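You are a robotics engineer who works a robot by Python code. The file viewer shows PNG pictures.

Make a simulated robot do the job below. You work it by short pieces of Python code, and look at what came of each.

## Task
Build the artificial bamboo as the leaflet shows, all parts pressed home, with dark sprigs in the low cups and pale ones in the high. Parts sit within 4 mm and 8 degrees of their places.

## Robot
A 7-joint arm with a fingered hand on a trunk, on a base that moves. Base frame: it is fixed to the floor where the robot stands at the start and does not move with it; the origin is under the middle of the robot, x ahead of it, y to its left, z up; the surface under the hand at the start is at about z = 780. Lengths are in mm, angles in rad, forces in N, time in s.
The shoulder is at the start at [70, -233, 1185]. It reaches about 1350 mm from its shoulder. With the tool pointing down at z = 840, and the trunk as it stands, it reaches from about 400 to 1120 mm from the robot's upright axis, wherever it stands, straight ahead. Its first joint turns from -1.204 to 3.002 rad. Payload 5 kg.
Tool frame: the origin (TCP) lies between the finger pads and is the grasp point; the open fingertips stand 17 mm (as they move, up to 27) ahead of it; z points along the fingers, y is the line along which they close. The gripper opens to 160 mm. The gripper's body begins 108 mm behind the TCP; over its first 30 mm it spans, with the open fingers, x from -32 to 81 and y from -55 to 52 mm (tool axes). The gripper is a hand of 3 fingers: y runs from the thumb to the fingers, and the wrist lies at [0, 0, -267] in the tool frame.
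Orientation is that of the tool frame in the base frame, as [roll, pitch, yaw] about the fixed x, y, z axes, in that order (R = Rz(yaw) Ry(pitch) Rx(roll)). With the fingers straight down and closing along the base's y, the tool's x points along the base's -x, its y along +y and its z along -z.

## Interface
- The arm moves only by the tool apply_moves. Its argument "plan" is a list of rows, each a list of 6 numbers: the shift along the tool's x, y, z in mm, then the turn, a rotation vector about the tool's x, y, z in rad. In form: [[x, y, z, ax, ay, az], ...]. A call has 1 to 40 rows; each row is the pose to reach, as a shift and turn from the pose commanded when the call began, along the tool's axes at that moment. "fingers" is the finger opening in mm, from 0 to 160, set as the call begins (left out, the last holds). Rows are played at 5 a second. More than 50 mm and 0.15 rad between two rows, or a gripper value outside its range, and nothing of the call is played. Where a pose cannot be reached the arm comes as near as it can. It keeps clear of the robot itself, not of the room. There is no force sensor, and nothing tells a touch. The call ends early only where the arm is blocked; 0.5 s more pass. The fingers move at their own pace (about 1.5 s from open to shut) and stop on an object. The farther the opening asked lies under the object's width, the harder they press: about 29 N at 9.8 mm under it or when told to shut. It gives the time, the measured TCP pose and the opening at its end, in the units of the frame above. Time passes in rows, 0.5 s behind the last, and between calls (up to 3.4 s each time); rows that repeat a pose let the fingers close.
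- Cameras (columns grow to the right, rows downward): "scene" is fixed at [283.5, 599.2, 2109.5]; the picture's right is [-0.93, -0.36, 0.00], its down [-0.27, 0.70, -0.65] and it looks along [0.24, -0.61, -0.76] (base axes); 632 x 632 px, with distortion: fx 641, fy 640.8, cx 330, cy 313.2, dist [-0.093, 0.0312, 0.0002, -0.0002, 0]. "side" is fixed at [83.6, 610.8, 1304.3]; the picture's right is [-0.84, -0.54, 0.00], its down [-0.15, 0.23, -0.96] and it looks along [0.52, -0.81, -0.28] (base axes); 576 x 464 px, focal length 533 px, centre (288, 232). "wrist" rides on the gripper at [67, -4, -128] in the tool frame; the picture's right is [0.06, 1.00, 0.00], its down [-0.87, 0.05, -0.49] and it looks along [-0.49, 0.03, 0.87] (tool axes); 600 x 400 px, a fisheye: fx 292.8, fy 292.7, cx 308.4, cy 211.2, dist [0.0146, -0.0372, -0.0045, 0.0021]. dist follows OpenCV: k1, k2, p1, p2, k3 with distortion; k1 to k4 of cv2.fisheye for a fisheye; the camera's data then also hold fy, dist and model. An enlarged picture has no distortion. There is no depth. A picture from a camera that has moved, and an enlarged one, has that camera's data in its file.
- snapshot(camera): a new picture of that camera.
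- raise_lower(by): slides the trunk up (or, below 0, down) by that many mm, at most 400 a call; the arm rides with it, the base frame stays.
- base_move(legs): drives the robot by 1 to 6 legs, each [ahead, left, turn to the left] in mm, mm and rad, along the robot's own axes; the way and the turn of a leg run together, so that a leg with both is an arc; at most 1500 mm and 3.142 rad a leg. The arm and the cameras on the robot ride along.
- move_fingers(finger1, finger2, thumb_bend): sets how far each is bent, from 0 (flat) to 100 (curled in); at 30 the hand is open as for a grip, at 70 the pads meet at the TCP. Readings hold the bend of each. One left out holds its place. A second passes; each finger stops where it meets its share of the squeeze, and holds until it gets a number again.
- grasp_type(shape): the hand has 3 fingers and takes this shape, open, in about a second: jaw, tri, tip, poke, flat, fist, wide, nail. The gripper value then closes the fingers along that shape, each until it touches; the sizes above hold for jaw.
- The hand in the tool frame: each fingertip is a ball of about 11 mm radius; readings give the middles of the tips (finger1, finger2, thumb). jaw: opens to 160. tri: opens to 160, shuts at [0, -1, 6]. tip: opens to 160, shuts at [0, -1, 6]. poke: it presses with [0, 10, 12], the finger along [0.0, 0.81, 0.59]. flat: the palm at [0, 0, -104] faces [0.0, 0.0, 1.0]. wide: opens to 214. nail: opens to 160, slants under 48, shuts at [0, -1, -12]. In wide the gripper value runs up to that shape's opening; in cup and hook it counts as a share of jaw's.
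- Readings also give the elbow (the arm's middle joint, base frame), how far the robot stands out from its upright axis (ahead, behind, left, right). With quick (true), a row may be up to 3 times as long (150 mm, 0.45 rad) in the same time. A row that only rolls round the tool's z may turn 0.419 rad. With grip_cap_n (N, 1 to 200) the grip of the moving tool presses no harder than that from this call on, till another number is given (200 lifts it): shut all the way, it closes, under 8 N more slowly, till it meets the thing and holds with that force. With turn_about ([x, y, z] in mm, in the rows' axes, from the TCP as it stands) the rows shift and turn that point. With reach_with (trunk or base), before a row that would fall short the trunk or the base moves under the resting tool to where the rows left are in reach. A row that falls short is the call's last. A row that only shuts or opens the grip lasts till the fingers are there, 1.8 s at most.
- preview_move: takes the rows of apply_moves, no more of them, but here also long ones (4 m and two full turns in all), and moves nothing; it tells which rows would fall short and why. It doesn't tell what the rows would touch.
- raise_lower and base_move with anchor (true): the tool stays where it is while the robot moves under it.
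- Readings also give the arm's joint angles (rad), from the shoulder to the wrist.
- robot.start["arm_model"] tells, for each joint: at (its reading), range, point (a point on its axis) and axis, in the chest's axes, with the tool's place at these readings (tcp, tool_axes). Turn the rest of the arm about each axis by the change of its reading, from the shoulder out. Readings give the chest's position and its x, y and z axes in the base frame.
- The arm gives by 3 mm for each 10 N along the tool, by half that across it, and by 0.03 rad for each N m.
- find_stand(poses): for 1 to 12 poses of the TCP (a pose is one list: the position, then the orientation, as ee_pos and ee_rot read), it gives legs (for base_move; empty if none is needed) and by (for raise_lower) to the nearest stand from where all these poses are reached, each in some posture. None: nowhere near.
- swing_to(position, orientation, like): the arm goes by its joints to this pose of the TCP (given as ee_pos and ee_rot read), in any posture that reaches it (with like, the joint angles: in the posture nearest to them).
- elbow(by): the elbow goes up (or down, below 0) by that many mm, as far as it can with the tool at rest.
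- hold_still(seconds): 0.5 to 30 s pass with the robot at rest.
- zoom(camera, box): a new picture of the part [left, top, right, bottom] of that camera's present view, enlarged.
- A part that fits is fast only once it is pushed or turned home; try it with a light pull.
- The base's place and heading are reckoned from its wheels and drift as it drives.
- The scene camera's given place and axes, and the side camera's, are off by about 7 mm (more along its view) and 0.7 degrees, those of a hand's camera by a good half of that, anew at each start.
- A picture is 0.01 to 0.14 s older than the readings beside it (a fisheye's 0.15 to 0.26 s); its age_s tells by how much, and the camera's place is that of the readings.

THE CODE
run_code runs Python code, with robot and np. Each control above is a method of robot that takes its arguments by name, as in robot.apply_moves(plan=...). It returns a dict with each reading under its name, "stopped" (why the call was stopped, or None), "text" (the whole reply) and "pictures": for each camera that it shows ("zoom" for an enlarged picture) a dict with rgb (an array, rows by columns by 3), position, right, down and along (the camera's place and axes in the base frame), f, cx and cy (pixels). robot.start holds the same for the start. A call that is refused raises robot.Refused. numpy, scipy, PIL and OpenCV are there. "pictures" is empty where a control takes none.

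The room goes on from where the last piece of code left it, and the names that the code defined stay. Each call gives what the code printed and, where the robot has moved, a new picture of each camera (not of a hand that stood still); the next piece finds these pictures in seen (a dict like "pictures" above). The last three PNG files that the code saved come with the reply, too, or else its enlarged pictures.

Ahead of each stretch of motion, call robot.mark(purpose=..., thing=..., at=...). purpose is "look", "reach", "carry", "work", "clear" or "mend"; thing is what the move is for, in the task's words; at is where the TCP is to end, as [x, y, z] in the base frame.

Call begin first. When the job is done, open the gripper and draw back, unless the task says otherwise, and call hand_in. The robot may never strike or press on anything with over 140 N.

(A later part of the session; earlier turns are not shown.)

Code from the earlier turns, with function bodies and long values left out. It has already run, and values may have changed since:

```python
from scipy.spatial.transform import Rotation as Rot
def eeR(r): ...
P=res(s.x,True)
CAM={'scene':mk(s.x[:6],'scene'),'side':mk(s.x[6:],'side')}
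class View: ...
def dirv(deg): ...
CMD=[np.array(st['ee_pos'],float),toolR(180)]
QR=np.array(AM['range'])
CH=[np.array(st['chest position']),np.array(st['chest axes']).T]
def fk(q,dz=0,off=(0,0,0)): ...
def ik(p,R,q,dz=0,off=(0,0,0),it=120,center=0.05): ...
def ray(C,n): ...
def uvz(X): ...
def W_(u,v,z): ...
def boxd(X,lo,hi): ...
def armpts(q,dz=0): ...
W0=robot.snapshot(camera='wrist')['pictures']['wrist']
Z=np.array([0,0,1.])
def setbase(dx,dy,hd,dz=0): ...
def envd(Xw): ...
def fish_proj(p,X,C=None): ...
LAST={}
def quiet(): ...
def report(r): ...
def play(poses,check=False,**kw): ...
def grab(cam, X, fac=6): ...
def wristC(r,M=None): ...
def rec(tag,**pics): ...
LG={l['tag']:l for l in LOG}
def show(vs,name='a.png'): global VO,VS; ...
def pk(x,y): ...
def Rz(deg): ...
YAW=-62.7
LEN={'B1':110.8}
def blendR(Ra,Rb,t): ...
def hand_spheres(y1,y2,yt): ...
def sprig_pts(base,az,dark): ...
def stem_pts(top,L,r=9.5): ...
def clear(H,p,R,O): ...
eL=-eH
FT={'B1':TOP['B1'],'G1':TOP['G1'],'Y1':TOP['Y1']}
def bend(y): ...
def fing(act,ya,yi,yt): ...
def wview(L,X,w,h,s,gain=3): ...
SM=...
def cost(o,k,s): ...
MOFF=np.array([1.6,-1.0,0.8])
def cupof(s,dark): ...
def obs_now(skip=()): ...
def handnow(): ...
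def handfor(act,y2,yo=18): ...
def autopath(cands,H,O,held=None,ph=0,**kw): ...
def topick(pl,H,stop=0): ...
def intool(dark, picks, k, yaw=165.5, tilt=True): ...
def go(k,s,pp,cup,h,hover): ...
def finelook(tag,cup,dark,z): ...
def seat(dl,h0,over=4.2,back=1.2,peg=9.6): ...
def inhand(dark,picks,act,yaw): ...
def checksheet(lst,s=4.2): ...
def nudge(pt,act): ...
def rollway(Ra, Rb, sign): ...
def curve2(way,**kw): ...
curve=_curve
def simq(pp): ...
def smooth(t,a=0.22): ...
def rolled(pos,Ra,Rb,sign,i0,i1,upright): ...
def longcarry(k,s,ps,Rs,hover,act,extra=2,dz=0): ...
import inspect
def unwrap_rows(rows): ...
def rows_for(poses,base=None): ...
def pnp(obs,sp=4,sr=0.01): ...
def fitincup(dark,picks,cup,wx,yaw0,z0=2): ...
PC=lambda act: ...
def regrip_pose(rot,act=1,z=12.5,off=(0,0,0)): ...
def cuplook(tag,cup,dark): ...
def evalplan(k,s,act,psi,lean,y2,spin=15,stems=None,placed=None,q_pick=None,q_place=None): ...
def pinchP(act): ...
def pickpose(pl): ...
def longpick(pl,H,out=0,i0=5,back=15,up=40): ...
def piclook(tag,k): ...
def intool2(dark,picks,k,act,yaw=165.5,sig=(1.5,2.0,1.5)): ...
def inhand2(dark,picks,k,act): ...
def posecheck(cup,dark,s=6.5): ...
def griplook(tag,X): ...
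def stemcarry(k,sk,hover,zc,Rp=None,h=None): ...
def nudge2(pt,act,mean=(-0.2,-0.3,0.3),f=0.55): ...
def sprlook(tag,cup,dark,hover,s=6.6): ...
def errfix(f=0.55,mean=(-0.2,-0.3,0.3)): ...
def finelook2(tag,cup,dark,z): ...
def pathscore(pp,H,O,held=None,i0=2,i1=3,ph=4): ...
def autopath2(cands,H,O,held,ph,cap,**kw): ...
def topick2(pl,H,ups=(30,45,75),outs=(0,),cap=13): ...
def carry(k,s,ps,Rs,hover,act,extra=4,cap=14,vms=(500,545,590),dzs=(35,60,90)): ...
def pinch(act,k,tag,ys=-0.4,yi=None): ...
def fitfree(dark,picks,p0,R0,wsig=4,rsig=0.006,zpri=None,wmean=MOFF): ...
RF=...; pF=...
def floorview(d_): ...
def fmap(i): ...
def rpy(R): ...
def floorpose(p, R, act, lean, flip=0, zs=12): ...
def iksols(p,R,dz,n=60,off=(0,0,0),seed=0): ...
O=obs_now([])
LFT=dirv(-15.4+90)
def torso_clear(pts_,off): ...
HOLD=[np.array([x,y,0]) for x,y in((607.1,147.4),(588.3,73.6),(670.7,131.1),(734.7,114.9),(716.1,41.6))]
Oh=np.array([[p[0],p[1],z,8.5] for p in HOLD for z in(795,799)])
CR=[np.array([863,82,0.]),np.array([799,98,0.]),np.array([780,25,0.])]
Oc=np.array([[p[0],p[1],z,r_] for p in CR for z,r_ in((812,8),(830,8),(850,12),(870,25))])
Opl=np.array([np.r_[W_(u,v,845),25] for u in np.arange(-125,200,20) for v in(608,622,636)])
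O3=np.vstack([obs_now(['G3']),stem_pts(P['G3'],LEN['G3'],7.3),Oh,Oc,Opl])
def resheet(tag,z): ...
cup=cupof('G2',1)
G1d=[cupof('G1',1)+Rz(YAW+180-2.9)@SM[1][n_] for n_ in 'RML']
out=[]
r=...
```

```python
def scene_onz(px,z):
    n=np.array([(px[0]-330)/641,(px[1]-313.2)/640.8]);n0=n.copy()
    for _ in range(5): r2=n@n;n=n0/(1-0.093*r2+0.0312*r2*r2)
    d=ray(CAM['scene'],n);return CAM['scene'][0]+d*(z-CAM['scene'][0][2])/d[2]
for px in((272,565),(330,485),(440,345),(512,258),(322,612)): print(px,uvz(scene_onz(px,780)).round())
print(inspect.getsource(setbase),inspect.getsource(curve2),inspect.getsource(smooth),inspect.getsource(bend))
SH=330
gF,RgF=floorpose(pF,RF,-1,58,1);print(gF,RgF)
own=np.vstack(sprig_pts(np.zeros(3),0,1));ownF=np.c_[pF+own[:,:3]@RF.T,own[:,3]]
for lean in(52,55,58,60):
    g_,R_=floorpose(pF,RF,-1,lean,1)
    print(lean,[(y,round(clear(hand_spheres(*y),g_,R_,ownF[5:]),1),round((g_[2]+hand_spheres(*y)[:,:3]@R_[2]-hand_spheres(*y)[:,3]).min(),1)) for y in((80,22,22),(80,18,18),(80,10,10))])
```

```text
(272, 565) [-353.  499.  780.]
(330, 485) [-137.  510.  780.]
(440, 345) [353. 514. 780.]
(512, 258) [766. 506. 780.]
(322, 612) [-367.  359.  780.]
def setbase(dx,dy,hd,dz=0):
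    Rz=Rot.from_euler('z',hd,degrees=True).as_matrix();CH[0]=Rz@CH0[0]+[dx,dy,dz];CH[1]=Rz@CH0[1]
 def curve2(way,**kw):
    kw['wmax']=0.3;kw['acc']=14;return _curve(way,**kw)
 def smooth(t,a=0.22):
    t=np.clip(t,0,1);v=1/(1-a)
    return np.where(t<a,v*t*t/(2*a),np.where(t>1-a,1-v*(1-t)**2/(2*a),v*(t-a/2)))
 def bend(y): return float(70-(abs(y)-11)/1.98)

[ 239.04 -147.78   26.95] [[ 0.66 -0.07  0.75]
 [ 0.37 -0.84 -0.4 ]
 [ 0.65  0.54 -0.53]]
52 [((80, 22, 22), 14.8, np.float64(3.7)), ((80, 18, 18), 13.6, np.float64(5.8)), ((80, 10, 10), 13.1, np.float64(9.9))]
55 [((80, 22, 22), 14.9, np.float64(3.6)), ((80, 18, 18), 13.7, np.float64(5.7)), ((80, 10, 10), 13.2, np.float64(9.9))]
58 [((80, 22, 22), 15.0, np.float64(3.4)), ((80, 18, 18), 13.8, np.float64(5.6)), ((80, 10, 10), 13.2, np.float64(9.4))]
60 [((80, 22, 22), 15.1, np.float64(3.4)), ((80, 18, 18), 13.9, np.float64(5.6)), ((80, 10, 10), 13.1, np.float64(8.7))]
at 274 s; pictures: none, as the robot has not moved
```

```python
gF,RgF=floorpose(pF,RF,-1,59,1,zs=10.5)
def roomd(X):
    U=uvz(X);d=np.minimum(boxd(U,(-355,505,0),(1500,900,790)),boxd(U,(-1200,355,0),(-365,900,800)))
    cn=np.array([0.85,-0.527]);cd=(X[...,:2]-[-330,-10])@cn;al=(X[...,:2]-[-330,-10])@np.array([-0.527,-0.85])
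    ch=np.sqrt(np.maximum(cd,0)**2+np.maximum(0,np.maximum(-al,al-470))**2+np.maximum(0,X[...,2]-480)**2)
    return np.minimum(np.minimum(d,ch),envd(X))
def simroom(pp,dz=None,verbose=True,center=0.0):
    q=np.array(LAST['r']['joint angles']);dz=LAST['r']['chest position'][2]-CH[0][2] if dz is None else dz;mm=9;cl=999
    for i,(p,R) in enumerate(pp):
        q,e,m_,pts_=ik(p,R,q,dz,it=12,center=center);S,r_,_,_=armpts(q,dz);c_=(roomd(S)-r_).min();mm=min(mm,m_);cl=min(cl,c_)
        if verbose and (i%3==0 or i==len(pp)-1): print(i,p.round(),q,round(e,1),'elbow',pts_[3].round(),'room',round(c_))
    print('min margin',round(mm,2),'room',round(cl));return q
c=CMD[0].copy();R=CMD[1];pre=gF-LFT*SH+Z*(400+110)-RgF[:,2]*30
print(np.degrees(Rot.from_matrix(RgF@R.T).magnitude()),pre)
way=[(c+dirv(135)*18+Z*10,R),(c+dirv(160)*90+Z*35,blendR(R,RgF,0.05)),(np.array([350,-230,1000.]),blendR(R,RgF,0.35)),(np.array([235,-390,790.]),blendR(R,RgF,0.75)),(pre,RgF)]
pp=curve(way,rad=[10,50,90,90],v0=3,vend=4,wmax=0.145);H=handnow();O=obs_now([]);print(len(pp),[round(clear(H,p+MOFF,R_,O),1) for p,R_ in pp[:10]])
simroom(pp);print(robot.preview_move(plan=rows_for(pp))['text'])
```

```text
116.73322056151738 [ 129.35 -454.04  553.64]
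28 [5.7, 19.7, 37.9, 54.2, 59.6, 65.3, 76.1, 84.6, 86.2, 91.5]
0 [ 569. -153. 1026.] [ 2.1   0.53 -2.04  2.17 -1.14  0.18  2.37] 0.0 elbow [ 348. -507. 1534.] room 96
3 [ 506. -134. 1049.] [ 2.15  0.56 -1.99  2.34 -1.14  0.15  2.58] 0.0 elbow [ 324. -518. 1552.] room 113
6 [ 455. -153. 1042.] [ 2.16  0.66 -1.99  2.51 -1.13  0.02  2.79] 0.0 elbow [ 285. -556. 1542.] room 153
9 [ 381. -210. 1008.] [ 2.17  0.91 -2.09  2.51 -1.16 -0.3   3.  ] 228.6 elbow [ 181. -640. 1487.] room 83
12 [ 348. -241.  980.] [ 2.15  1.1  -2.2   2.51 -1.18 -0.5   3.  ] 311.1 elbow [  99. -682. 1431.] room 86
15 [ 296. -305.  901.] [ 1.92  1.72 -2.42  2.51 -0.77 -0.91  2.35] 320.2 elbow [-203. -675. 1249.] room 76
18 [ 242. -375.  801.] [ 1.07  1.49 -2.57  2.51  1.15 -0.68  1.23] 90.0 elbow [-117. -697. 1235.] room 86
21 [ 189. -418.  687.] [ 0.56  1.29 -2.33  2.31  1.47 -0.51  1.43] 28.7 elbow [ -80. -680. 1125.] room 153
24 [ 147. -444.  592.] [ 0.05  1.19 -1.83  2.06  1.47 -0.45  1.66] 22.2 elbow [-143. -639. 1055.] room 202
27 [ 129. -454.  554.] [-0.1   1.14 -1.65  1.94  1.47 -0.43  1.76] 4.7 elbow [-172. -617. 1029.] room 222
min margin 0.0 room 61
would fall short: row 8, 9, 10, 11, 12, 13, 14, 15, 16, 17, 18, 19, 20, 21, 22, 23, 24, 25, 26, 27, 28 (row 8: joint 3, 4 at its end (1 is at the shoulder); short by 29.0 mm and 0.122 rad; another posture of the arm reaches the last pose; with reach_with the robot looks for a place from which the rows are in reach)
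fingertips at the last pose, as now bent (base frame): [[141.0, -490.0, 585.0], [120.0, -462.0, 544.0], [133.0, -448.0, 546.0]]
at 274 s; pictures: scene, wrist, side
```

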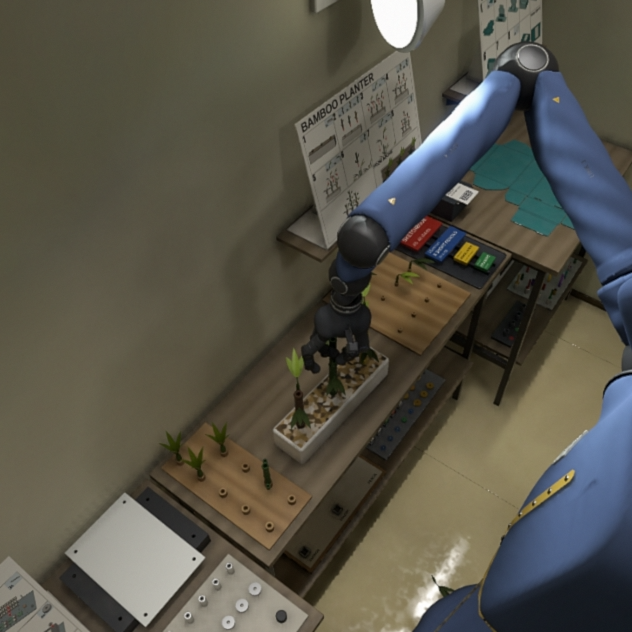

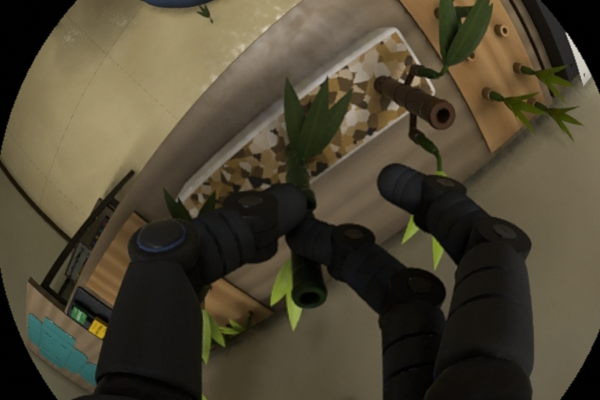

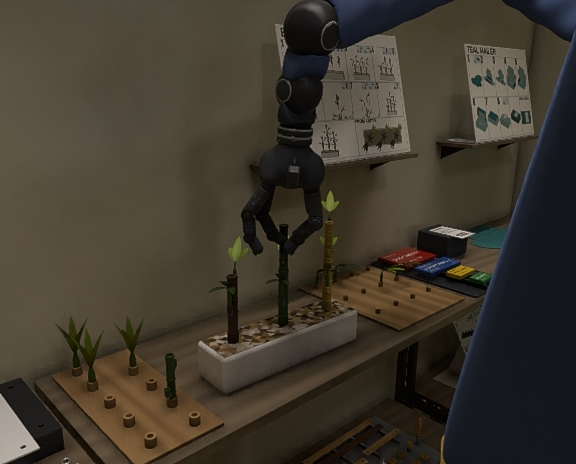

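```python
dzc=LAST['r']['chest position'][2]-CH[0][2];q0=np.array(LAST['r']['joint angles'])
def resample(poses,vmax=45,wmax=0.14,acc=12,v0=3,vend=4):
    Pp=np.array([p for p,_ in poses]);RR=Rot.from_matrix([R for _,R in poses])
    dp=np.linalg.norm(np.diff(Pp,axis=0),axis=1);da=(RR[1:]*RR[:-1].inv()).magnitude();ds=np.maximum(np.maximum(dp,da*vmax/wmax),1e-9)
    v=np.full(len(Pp),float(vmax));v[0]=v0;v[-1]=vend
    for i in range(1,len(v)): v[i]=min(v[i],np.sqrt(v[i-1]**2+2*acc*ds[i-1]))
    for i in range(len(v)-2,-1,-1): v[i]=min(v[i],np.sqrt(v[i+1]**2+2*acc*0.6*ds[i]))
    tt=np.r_[0,np.cumsum(2*ds/(v[1:]+v[:-1]))];N=max(1,int(np.ceil(tt[-1])));idx=np.clip(np.searchsorted(tt,np.linspace(0,tt[-1],N+1)[1:]),0,len(Pp)-1);idx[-1]=len(Pp)-1
    return [poses[i] for i in idx]
from scipy.interpolate import CubicSpline, PchipInterpolator
def jointpath(qs,dz,start=None,end=None,n=900,**kw):
    qs=np.array(qs);t=np.r_[0,np.cumsum(np.linalg.norm(np.diff(qs,axis=0),axis=1)**0.7)];f=CubicSpline(t,qs,bc_type='natural');Q=f(np.linspace(0,t[-1],n));ps=[fk(q,dz)[:2] for q in Q]
    # take out the model's small offsets at both ends
    start=start or (CMD[0],CMD[1]);d0=start[0]-ps[0][0];r0=Rot.from_matrix(start[1]@ps[0][1].T).as_rotvec()
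    d1=end[0]-ps[-1][0] if end else d0;r1=Rot.from_matrix(end[1]@ps[-1][1].T).as_rotvec() if end else r0
    out=[(p+d0*(1-u)+d1*u,Rot.from_rotvec(r0*(1-u)+r1*u).as_matrix()@R) for (p,R),u in zip(ps,np.linspace(0,1,n))]
    return resample(out,**kw),Q
qa=ik(c,R,q0,dzc,center=0)[0];qb=ik(c+dirv(135)*30+Z*14,R,qa,dzc,center=0)[0]
qe,e,m_,pts_=ik(pre,RgF,np.array([-0.25,0.9,-1.3,1.9,1.1,-0.3,1.9]),dzc,center=0.02);print(qe,e,m_,pts_[3])
best=[]
for v_,u_,z_ in((450,120,1030),(430,180,980),(420,230,950),(400,260,900)):
    for fr in(0.15,0.3):
        qm,e,m_,_=ik(W_(u_,v_,z_),blendR(R,RgF,fr),qa*0.7+qe*0.3,dzc,center=0.03)
        pp,Q=jointpath([qa,qb,qm,qe],dzc,end=(pre,RgF));cl=min((roomd(armpts(q,dzc)[0])-armpts(q,dzc)[1]).min() for q in Q[::15]);hc=[clear(H,p+MOFF,R_,O) for p,R_ in pp]
        print(v_,u_,z_,fr,qm,round(e),'rows',len(pp),'room',round(cl),'hand',np.round(hc[:9]),'min',round(min(hc[2:])),'margin',np.minimum(Q-QR[:,0],QR[:,1]-Q).min().round(2),robot.preview_move(plan=rows_for(pp))['text'].split('\n')[0][:90] if len(pp)<=40 else '')
        best.append(pp)
```

```text
[-0.65  1.06 -0.91  1.97  1.17 -0.3   1.69] 5.896378594456149e-13 0.2971481685759556 [-293.83 -565.17 1043.2 ]
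450 120 1030 0.15 [ 2.18  0.91 -2.04  2.51 -1.18 -0.03  2.69] 97 rows 32 room -28 hand [ 4. 19. 25. 36. 43. 67. 67. 64. 63.] min 8 margin -0.12 would fall short: row 7, 8, 9, 10, 11, 12, 13, 14 (row 7: joint 3, 4 at its end (1 is at t
450 120 1030 0.3 [ 2.16  0.98 -2.03  2.51 -1.19 -0.22  2.97] 184 rows 32 room -28 hand [ 5. 20. 24. 24. 18. 35. 41. 34. 27.] min -5 margin -0.06 would fall short: row 9, 10, 11, 12, 13, 14 (row 9: joint 3, 4 at its end (1 is at the sho
430 180 980 0.15 [ 2.07  1.1  -2.05  2.51 -1.24 -0.14  2.52] 118 rows 28 room -25 hand [ 5. 19. 20. 23. 25. 38. 37. 61. 92.] min 20 margin -0.08 would fall short: row 9, 10, 11, 12, 13 (row 9: joint 3, 4 at its end (1 is at the shoulde
430 180 980 0.3 [ 1.97  1.22 -1.96  2.51 -1.24 -0.33  2.74] 194 rows 27 room -25 hand [ 5. 19. 20. 16. 18. 17.  9. 40. 81.] min 9 margin -0.05 would fall short: row 9, 10, 11, 12, 13 (row 9: joint 3, 4 at its end (1 is at the shoulde
420 230 950 0.15 [ 1.94  1.27 -1.98  2.51 -1.29 -0.19  2.34] 99 rows 28 room -24 hand [ 5. 20. 20. 22. 24. 35. 33. 56. 91.] min 20 margin -0.05 would fall short: row 10, 11, 12, 13, 14 (row 10: joint 3, 4 at its end (1 is at the shoul
420 230 950 0.3 [ 1.7   1.41 -1.76  2.51 -1.25 -0.36  2.51] 163 rows 28 room -25 hand [ 5. 19. 23. 20. 16. 23. 10. 38. 78.] min 10 margin -0.02 would fall short: row 11, 12, 13 (row 11: joint 3, 4 at its end (1 is at the shoulder); sh
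400 260 900 0.15 [ 1.66  1.39 -1.83  2.51 -1.28 -0.31  2.19] 82 rows 29 room 12 hand [ 5. 20. 24. 27. 26. 10. 23. 48. 85.] min 10 margin -0.02 would fall short: row 12, 13, 14 (row 12: joint 3, 4 at its end (1 is at the shoulder); sh
400 260 900 0.3 [ 1.35  1.52 -1.58  2.51 -1.13 -0.47  2.29] 134 rows 28 room -5 hand [ 5. 20. 31. 28. 10.  3. 11. 41. 75.] min 3 margin -0.01 would fall short: row 13 (row 13: joint 4 at its end (1 is at the shoulder); short by 44.0
at 274 s; pictures: scene, wrist, side
```

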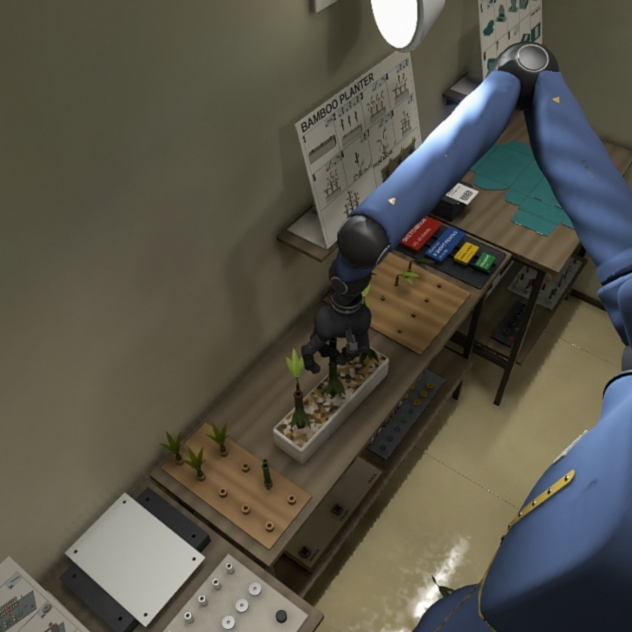

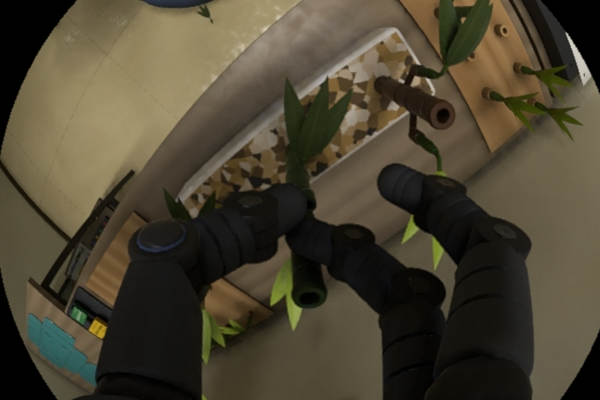

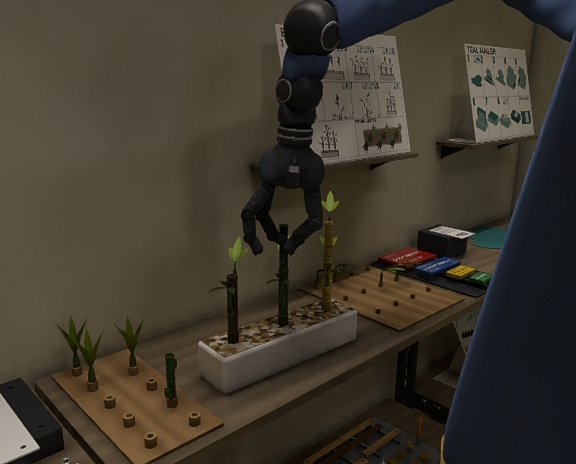

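```python
def simroom2(pp,dz=None,center=0.01,q=None):
    q=np.array(LAST['r']['joint angles']) if q is None else q;dz=LAST['r']['chest position'][2]-CH[0][2] if dz is None else dz;mm=9;cl=999;em=0;Q=[]
    for i,(p,R) in enumerate(pp):
        q,e,m_,pts_=ik(p,R,q,dz,it=14,center=center);S,r_,_,_=armpts(q,dz);mm=min(mm,m_);cl=min(cl,(roomd(S)-r_).min());em=max(em,e);Q.append(q)
    return mm,cl,em,np.array(Q),pts_[3]
res_=[]
for v1,u1,z1 in((490,60,1010),(480,120,980),(470,170,960)):
    for v2,u2,z2,f2 in((400,280,860,0.05),(390,340,820,0.15),(390,400,820,0.2)):
        for v3,u3,z3,f3 in((330,400,660,0.5),(340,450,680,0.6)):
            way=[(c+dirv(135)*18+Z*10,R),(c+dirv(160)*70+Z*20,R),(W_(u1,v1,z1),R),(W_(u2,v2,z2),blendR(R,RgF,f2)),(W_(u3,v3,z3),blendR(R,RgF,f3)),(pre,RgF)]
            pp=curve(way,rad=[10,35,70,90,90],v0=3,vend=4,wmax=0.145);mm,cl,em,Q,el=simroom2(pp);hc=min(clear(H,p+MOFF,R_,O) for p,R_ in pp[2:])
            print((v1,u1,z1),(v2,u2,z2,f2),(v3,u3,z3,f3),len(pp),'marg %.2f room %.0f err %.0f hand %.0f'%(mm,cl,em,hc),Q[-1],el.round(),robot.preview_move(plan=rows_for(pp))['text'].split('\n')[0][:70] if len(pp)<=40 else '');res_.append(pp)
quiet()
```

```text
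(490, 60, 1010) (400, 280, 860, 0.05) (330, 400, 660, 0.5) 34 marg 0.00 room 32 err 21 hand 36 [-0.11  1.14 -1.64  1.94  1.47 -0.43  1.76] [-174. -617. 1029.] would fall short: row 9, 10, 11, 12, 13 (row 9: joint 3, 4 at its end 
(490, 60, 1010) (400, 280, 860, 0.05) (340, 450, 680, 0.6) 34 marg 0.00 room 30 err 22 hand 36 [-0.11  1.14 -1.64  1.94  1.47 -0.43  1.76] [-173. -617. 1029.] would fall short: row 10, 11, 12, 13, 14 (row 10: joint 3, 4 at its en
(490, 60, 1010) (390, 340, 820, 0.15) (330, 400, 660, 0.5) 34 marg 0.00 room 27 err 24 hand 34 [-0.11  1.14 -1.64  1.94  1.47 -0.43  1.76] [-174. -617. 1029.] would fall short: row 9, 10, 11, 12, 13 (row 9: joint 3, 4 at its end 
(490, 60, 1010) (390, 340, 820, 0.15) (340, 450, 680, 0.6) 31 marg 0.00 room 27 err 25 hand 34 [-0.11  1.14 -1.64  1.94  1.47 -0.43  1.76] [-173. -617. 1029.] would fall short: row 9, 10, 11, 12, 13 (row 9: joint 3, 4 at its end 
(490, 60, 1010) (390, 400, 820, 0.2) (330, 400, 660, 0.5) 34 marg 0.00 room 27 err 20 hand 34 [-0.11  1.14 -1.64  1.94  1.47 -0.43  1.76] [-174. -617. 1029.] would fall short: row 9, 10, 11, 12 (row 9: joint 3, 4 at its end (1 i
(490, 60, 1010) (390, 400, 820, 0.2) (340, 450, 680, 0.6) 33 marg 0.00 room 28 err 38 hand 34 [-0.11  1.14 -1.64  1.94  1.47 -0.43  1.76] [-173. -617. 1029.] would fall short: row 9, 10, 11, 12 (row 9: joint 3, 4 at its end (1 i
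(480, 120, 980) (400, 280, 860, 0.05) (330, 400, 660, 0.5) 34 marg 0.00 room 32 err 15 hand 32 [-0.11  1.14 -1.64  1.94  1.47 -0.43  1.76] [-174. -617. 1029.] would fall short: row 11, 12, 13 (row 11: joint 3, 4 at its end (1 is 
(480, 120, 980) (400, 280, 860, 0.05) (340, 450, 680, 0.6) 34 marg 0.00 room 30 err 18 hand 33 [-0.11  1.14 -1.64  1.94  1.47 -0.43  1.76] [-173. -617. 1029.] would fall short: row 11, 12, 13 (row 11: joint 3, 4 at its end (1 is 
(480, 120, 980) (390, 340, 820, 0.15) (330, 400, 660, 0.5) 34 marg 0.00 room 27 err 15 hand 30 [-0.11  1.14 -1.64  1.94  1.47 -0.43  1.76] [-174. -617. 1029.] would fall short: row 11 (row 11: joint 3, 4 at its end (1 is at the s
(480, 120, 980) (390, 340, 820, 0.15) (340, 450, 680, 0.6) 32 marg 0.00 room 27 err 18 hand 32 [-0.11  1.14 -1.64  1.94  1.47 -0.43  1.76] [-173. -617. 1029.] would fall short: row 11, 12 (row 11: joint 3, 4 at its end (1 is at t
(480, 120, 980) (390, 400, 820, 0.2) (330, 400, 660, 0.5) 35 marg 0.00 room 27 err 15 hand 31 [-0.11  1.14 -1.64  1.94  1.47 -0.43  1.76] [-174. -617. 1029.] every row is in reach
(480, 120, 980) (390, 400, 820, 0.2) (340, 450, 680, 0.6) 33 marg 0.00 room 28 err 44 hand 31 [-0.11  1.14 -1.64  1.94  1.47 -0.43  1.76] [-173. -617. 1029.] every row is in reach
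(470, 170, 960) (400, 280, 860, 0.05) (330, 400, 660, 0.5) 34 marg 0.00 room 31 err 15 hand 30 [-0.11  1.14 -1.64  1.94  1.47 -0.43  1.76] [-174. -617. 1029.] every row is in reach
(470, 170, 960) (400, 280, 860, 0.05) (340, 450, 680, 0.6) 34 marg 0.00 room 30 err 18 hand 29 [-0.11  1.14 -1.64  1.94  1.47 -0.43  1.76] [-173. -617. 1029.] every row is in reach
(470, 170, 960) (390, 340, 820, 0.15) (330, 400, 660, 0.5) 34 marg 0.00 room 27 err 15 hand 29 [-0.11  1.14 -1.64  1.94  1.47 -0.43  1.76] [-174. -617. 1029.] every row is in reach
(470, 170, 960) (390, 340, 820, 0.15) (340, 450, 680, 0.6) 32 marg 0.00 room 27 err 18 hand 29 [-0.11  1.14 -1.64  1.94  1.47 -0.43  1.76] [-173. -617. 1029.] every row is in reach
(470, 170, 960) (390, 400, 820, 0.2) (330, 400, 660, 0.5) 35 marg 0.00 room 27 err 15 hand 29 [-0.11  1.14 -1.64  1.94  1.47 -0.43  1.76] [-174. -617. 1029.] every row is in reach
(470, 170, 960) (390, 400, 820, 0.2) (340, 450, 680, 0.6) 33 marg 0.00 room 28 err 47 hand 29 [-0.11  1.14 -1.64  1.94  1.47 -0.43  1.76] [-173. -617. 1029.] every row is in reach
at 274 s; pictures: scene, wrist, side, q.png
```

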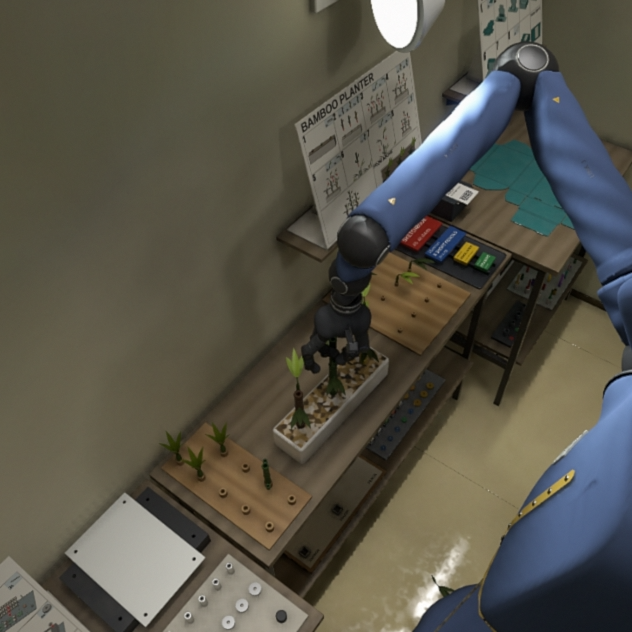

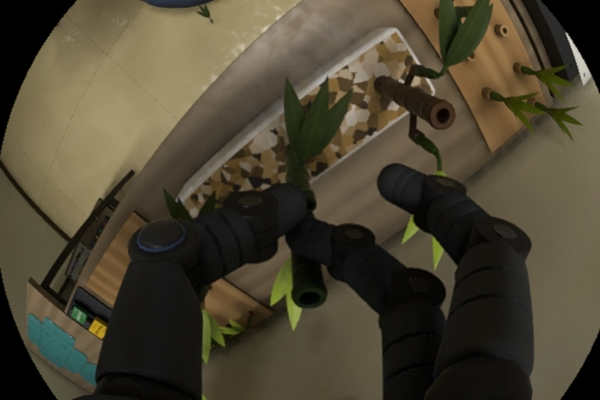

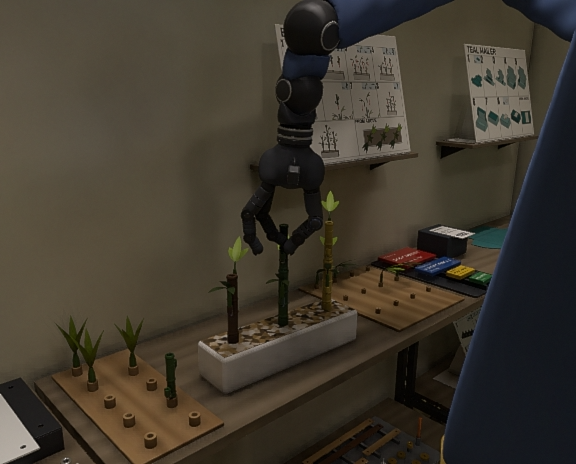

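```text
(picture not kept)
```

```python
way=[(c+dirv(135)*18+Z*10,R),(c+dirv(160)*70+Z*20,R),(W_(170,470,960),R),(W_(300,388,860),blendR(R,RgF,0.05)),(W_(400,325,660),blendR(R,RgF,0.5)),(pre,RgF)]
pp=curve(way,rad=[10,35,70,90,90],v0=3,vend=4,wmax=0.145);mm,cl,em,Q,el=simroom2(pp);print(len(pp),cl,[round(clear(H,p+MOFF,R_,O)) for p,R_ in pp[:14]])
robot.mark(purpose='mend',thing='dark sprig on the floor',at=[float(x) for x in gF])
r=play(pp,check=True,grip_cap_n=16);print(r['text'])
```

```text
35 39.75956335882293 [6, 19, 36, 40, 42, 35, 32, 29, 38, 71, 100, 128, 150, 168]
Traceback (most recent call last):
  File "code211", line 4, in <module>
    r=play(pp,check=True,grip_cap_n=16);print(r['text'])
  File "code31", line 37, in play
    if 'would fall short' in pv and 'row' in str(pv['would fall short']): raise Exception(pv['text'])
                                                                          ^^^^^^^^^^^^^^^^^^^^^^^^^^^
Exception: would fall short: row 11, 12, 13 (row 11: joint 3, 4 at its end (1 is at the shoulder); short by 11.0 mm and 0.017 rad; another posture of the arm reaches the last pose; with reach_with the robot looks for a place from which the rows are in reach)
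fingertips at the last pose, as now bent (base frame): [[141.0, -490.0, 585.0], [120.0, -462.0, 544.0], [133.0, -448.0, 546.0]]
at 274 s; pictures: scene, wrist, side
```

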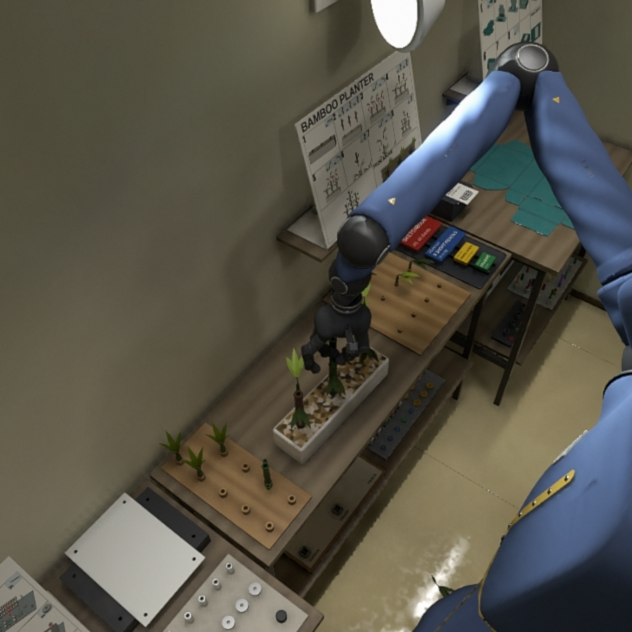

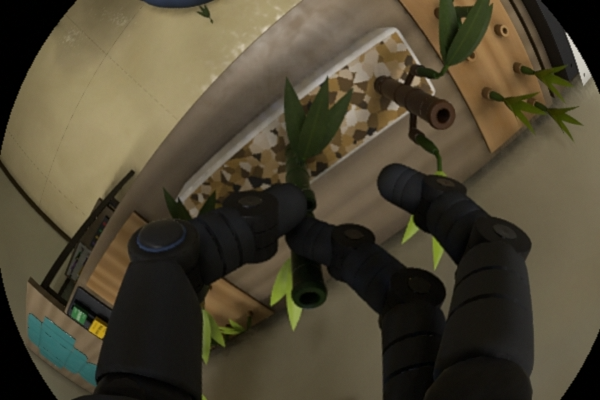

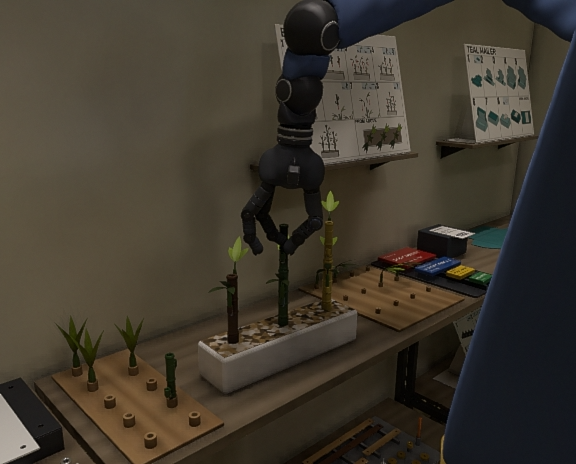

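```python
ok=None
for a1,a2 in (((215,478,945),(390,395,840)),((240,480,940),(410,395,835)),((260,485,935),(430,395,830))):
    way=[(c+dirv(135)*18+Z*10,R),(c+dirv(160)*70+Z*20,R),(W_(90,492,1005),R),(W_(*a1),R),(W_(*a2),blendR(R,RgF,0.08)),(W_(420,325,660),blendR(R,RgF,0.5)),(pre,RgF)]
    pp=curve(way,rad=[10,35,60,70,90,90],v0=3,vend=4,wmax=0.145);mm,cl,em,Q,el=simroom2(pp);hc=[round(clear(H,p+MOFF,R_,O)) for p,R_ in pp[:16]];t_=robot.preview_move(plan=rows_for(pp))['text']
    print(len(pp),round(cl),round(em),Q[:,3].max(),hc,t_[:60])
    if 'every row' in t_ and min(hc[1:])>15 and cl>20: ok=pp;break
assert ok is not None
r=play(ok,check=True,grip_cap_n=16);print(r['text'])
```

```text
36 30 16 2.4524439771083677 [6, 19, 36, 41, 44, 39, 34, 28, 37, 68, 102, 139, 174, 200, 219, 226] every row is in reach
fingertips at the last pose, as now be
t 282.3 pos [129.5, -453.5, 553.2] -cmd [ 0.2  0.5 -0.4] mrad [ 3. -5.  6.] gap 43.4 q [-0.11  1.14 -1.65  1.95  1.48 -0.42  1.75] elbow [ 639.  -12. 1029.] chest z 1293.8 
t: 282.3
ee_pos: [129.5, -453.5, 553.2]
ee_rot: [2.325, -0.727, 0.529]
finger_gap: 43.4
shape: fingers
bend: [52.0, 74.0, 71.0]
fingertips: [[15.1, 46.1, 6.4], [-15.4, 1.4, 1.2], [0.2, -9.3, 3.9]]
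joint angles: [-0.106, 1.141, -1.648, 1.95, 1.475, -0.421, 1.745]
elbow: [-175.0, -614.3, 1028.6]
joints allow a turn about the tool's z of: [1.222, -4.712]
trunk travel left (down, up): [-685.0, 255.0]
robot x, y, heading: [-19.3, 97.6, -0.269]
stands out: [327.0, 280.0, 280.0, 821.0]
chest position: [-21.4, 90.7, 1293.8]
chest axes: [[0.965, -0.2622, -0.0005], [0.2622, 0.965, 0.0055], [-0.0009, -0.0054, 1.0]]
at 282 s; pictures: scene, wrist, side
```

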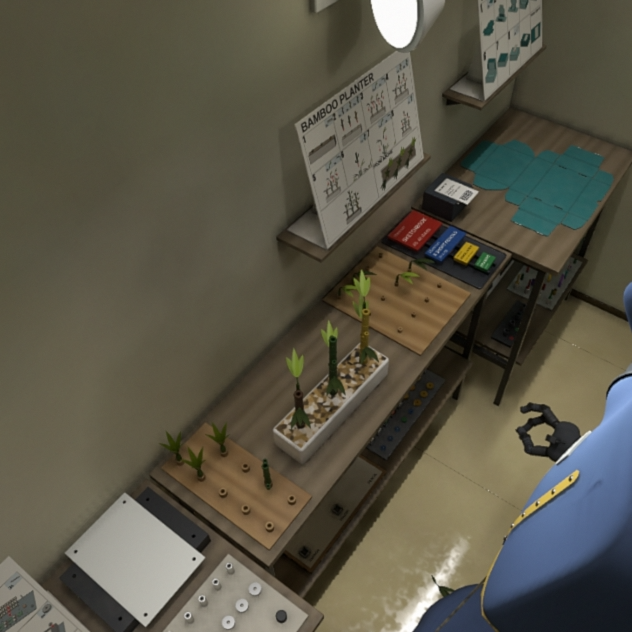

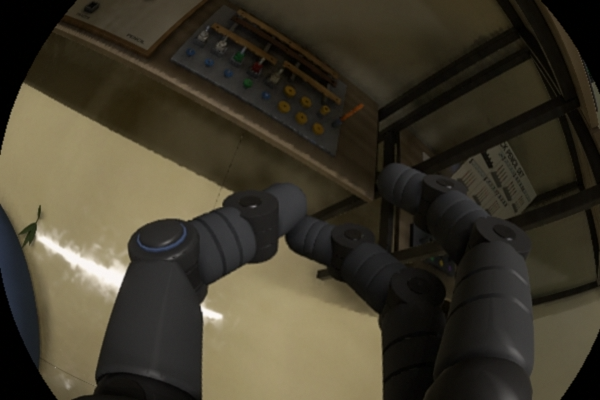

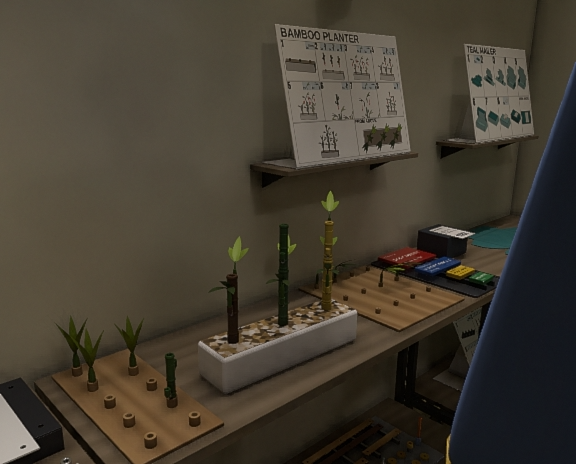

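```python
r=fing(-1,18,78,17)
r=robot.base_move(legs=[[0,SH,0]]);LAST['r']=r;print(r['text'])
```

```text
tips [[14.9, 73.1, 5.9], [-14.3, 17.5, 5.6], [0.2, -17.9, 4.8]] [39.0, 66.0, 67.0] 77.7 None
t: 286.1
ee_pos: [218.1, -135.5, 553.3]
ee_rot: [2.321, -0.724, 0.537]
finger_gap: 82.8
shape: fingers
bend: [36.0, 66.0, 67.0]
fingertips: [[14.9, 79.4, 6.2], [-14.3, 17.5, 5.6], [0.2, -17.9, 4.8]]
joint angles: [-0.106, 1.143, -1.648, 1.951, 1.475, -0.422, 1.745]
elbow: [-81.8, -299.5, 1028.3]
trunk travel left (down, up): [-685.0, 255.0]
robot x, y, heading: [65.3, 415.4, -0.262]
stands out: [331.0, 280.0, 280.0, 821.0]
chest position: [63.1, 408.7, 1294.4]
chest axes: [[0.967, -0.2549, -0.0005], [0.2549, 0.967, 0.0051], [-0.0008, -0.0051, 1.0]]
at 286 s; pictures: scene, wrist, side
```

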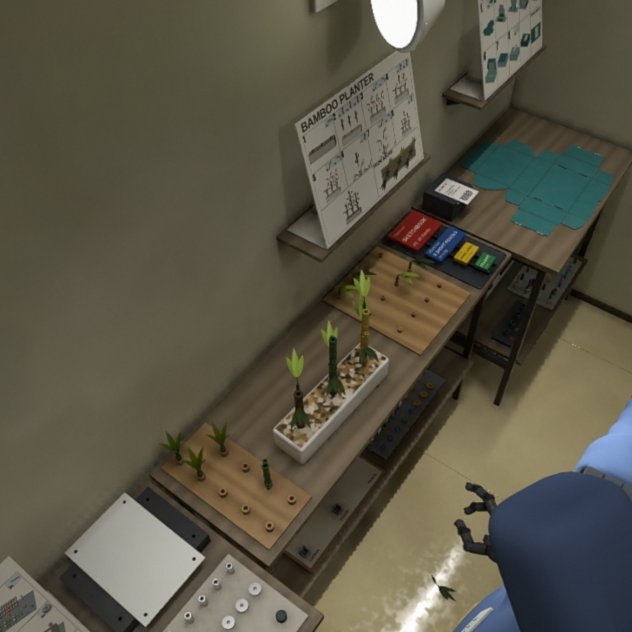

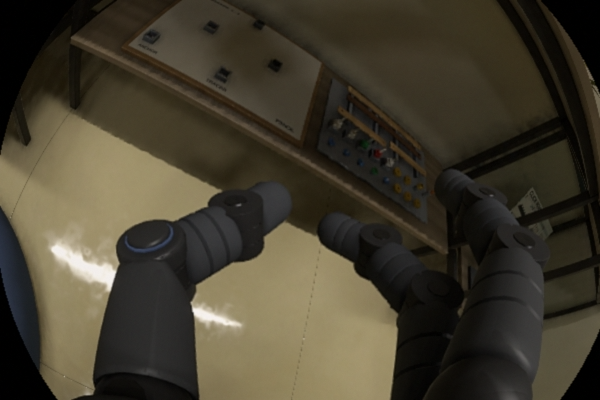

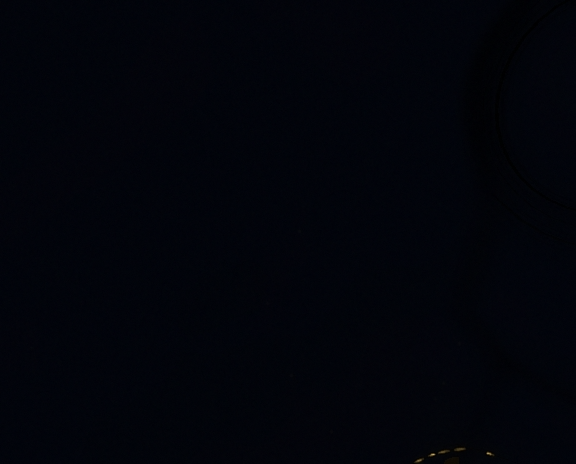

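```python
r=robot.raise_lower(by=-400);LAST['r']=r;print(r['text'])
CMD[0]=np.array(r['ee_pos'],float);CMD[1]=eeR(r)
CH[0]=np.array(r['chest position'],float);CH[1]=np.array(r['chest axes']).T;print(fk(np.array(r['joint angles']))[0]-CMD[0])
X=pF+RF@[25,0,30];Cw=wristC(r);print(fish_proj(W0,X[None],Cw))
L=rec('floor1',scene=grab('scene',X,6),wrist=grab('wrist',X,2.2))
vs=[View(L['scene'],CAM['scene'],X,200,170,4,gain=1.6,up=(1,0,0)),View(L['wrist'],Cw,X,170,150,4.5,gain=2,up=eeR(r)[:,0])]
for v in vs: v.dots(np.array([pF+RF@SM[1][n_] for n_ in SM[1]]),(255,0,0),1.5)
show(vs)
```

```text
t: 291.5
ee_pos: [217.5, -134.8, 153.3]
ee_rot: [2.326, -0.724, 0.537]
finger_gap: 82.8
shape: fingers
bend: [36.0, 66.0, 67.0]
fingertips: [[14.9, 79.4, 6.2], [-14.3, 17.5, 5.6], [0.2, -17.9, 4.8]]
joint angles: [-0.105, 1.141, -1.649, 1.943, 1.473, -0.422, 1.752]
elbow: [-83.2, -297.1, 635.3]
trunk travel left (down, up): [-285.0, 655.0]
robot x, y, heading: [65.2, 415.0, -0.262]
stands out: [330.0, 280.0, 280.0, 819.0]
chest position: [64.2, 410.3, 897.9]
chest axes: [[0.967, -0.2549, -0.0005], [0.2549, 0.9669, 0.0054], [-0.0009, -0.0053, 1.0]]
[0.51 3.23 4.67]
[[222.7  264.41]]
at 291 s; pictures: scene, wrist, side, a.png
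```

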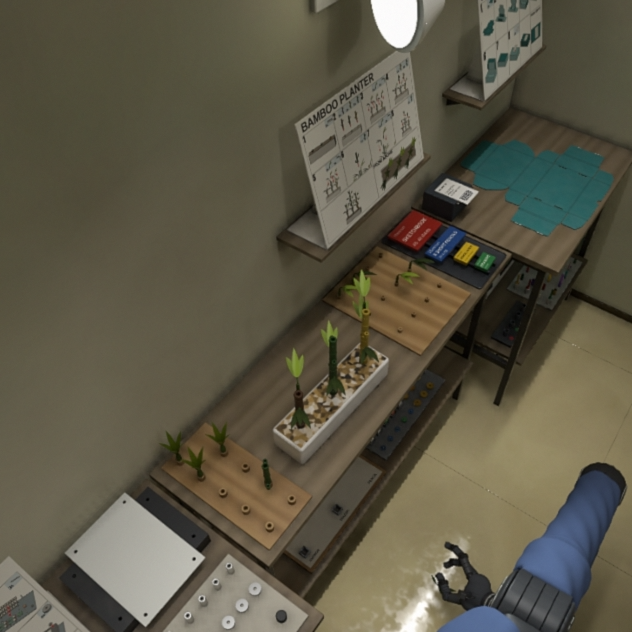

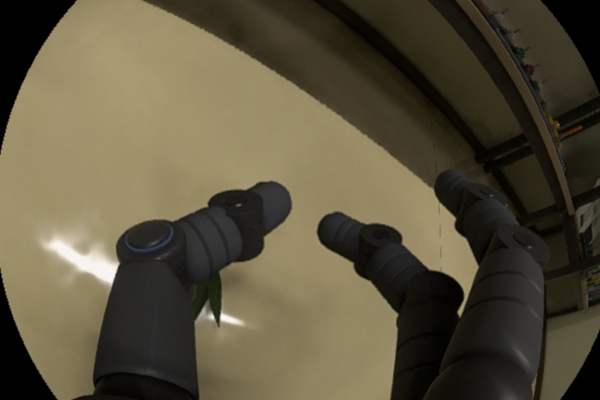

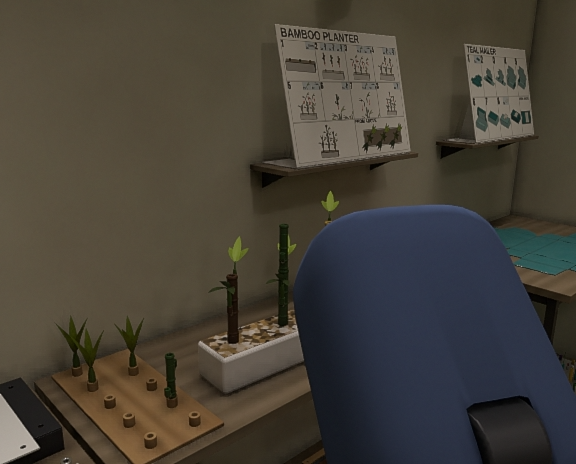

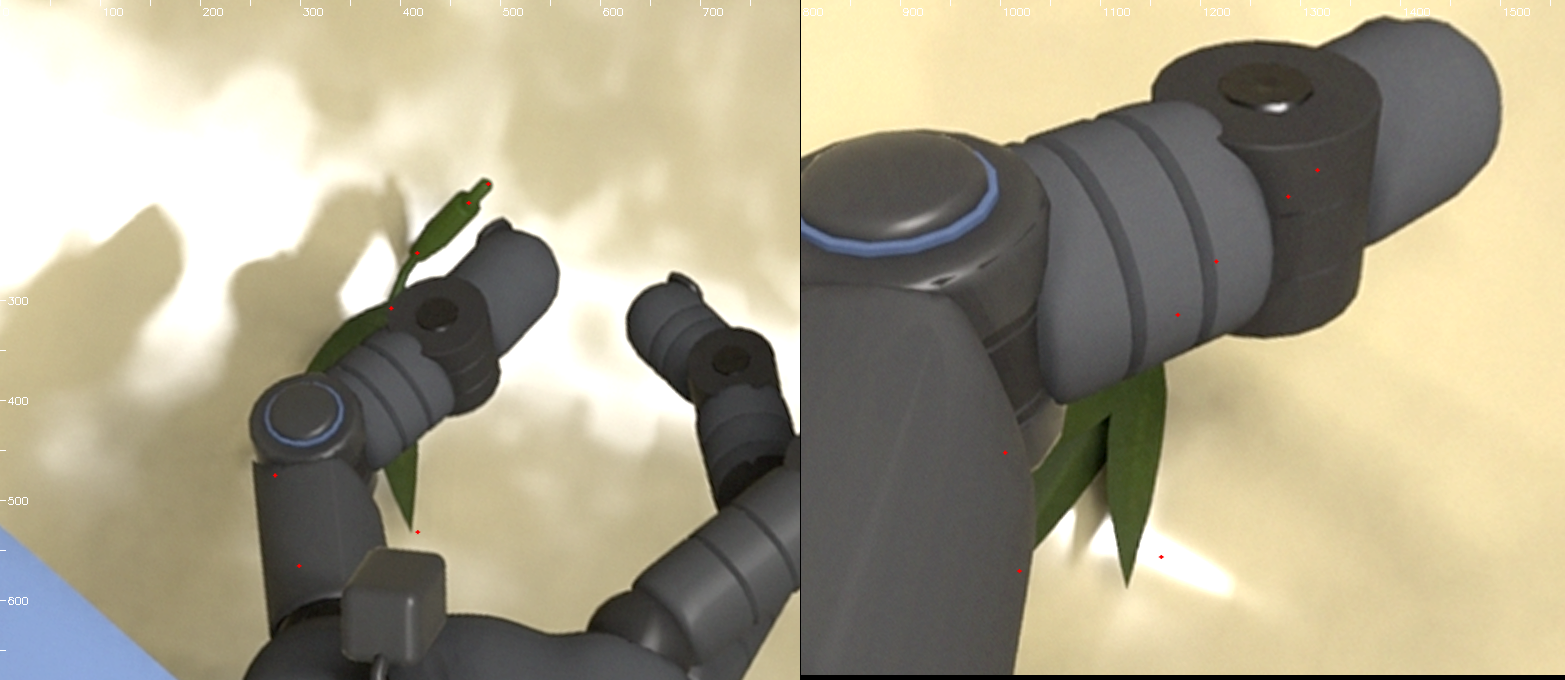

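```python
T=np.array(r['ee_pos'])+np.array(r['fingertips'])@eeR(r).T
for nm,Xf,xy in(('thumb',T[2],(522,268)),('f2',T[1],(664,322))):
    C,n,_=pk(*xy);d=ray(C,n);Xs=C[0]+d*(Xf[2]-C[0][2])/d[2];print(nm,'seen - fk',(Xs-Xf).round(1))
C,n,_=pk(411,532);d=ray(C,n);Ls=C[0]+d*(21-C[0][2])/d[2]
C,n,_=pk(1127,588);d=ray(C,n);Lw=C[0]+d*(21-C[0][2])/d[2];print('L scene',Ls,'L wrist(fk frame)',Lw,Ls-Lw)
```

```text
thumb seen - fk [ 6.9 -6.1 -0. ]
f2 seen - fk [ 5.1 -3.   0. ]
L scene [ 160.54 -142.43   21.  ] L wrist(fk frame) [ 152.88 -137.96   21.  ] [ 7.65 -4.46  0.  ]
at 291 s; pictures: none, as the robot has not moved
```

```python
FOFF=np.array([6.5,-4.5,0]);c=CMD[0].copy();R=CMD[1];ap=gF-FOFF-RgF[:,2]*24+Z*10
pp=curve([(ap+Z*40,RgF),(ap,RgF)],rad=[25],v0=4,vend=4,vmax=30,acc=9);print(len(pp));simroom(pp,dz=0,verbose=False)
r=play(pp,check=True)
def floorlook(tag,X):
    r=LAST['r'];Cw=wristC(r);L=rec(tag,scene=grab('scene',X,6),wrist=grab('wrist',X-FOFF,2.0))
    vs=[View(L['scene'],CAM['scene'],X,130,150,5,gain=1.7,up=(1,0,0)),View(L['wrist'],Cw,X-FOFF,130,140,6.2,gain=2.3,up=eeR(r)[:,0])];show(vs);return L
L=floorlook('floor2',pF+RF@[25,0,30])
```

```text
7
min margin 0.01 room 191
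t 293.8 pos [217.6, -134.2, 49.8] -cmd [ 2.6 -0.4 -0.8] mrad [ 0. -2.  3.] gap 82.8 q [-0.35  0.99 -1.26  1.71  1.25 -0.33  1.84] elbow [265. -80. 571.] chest z 893.7
at 294 s; pictures: scene, wrist, side, a.png
```

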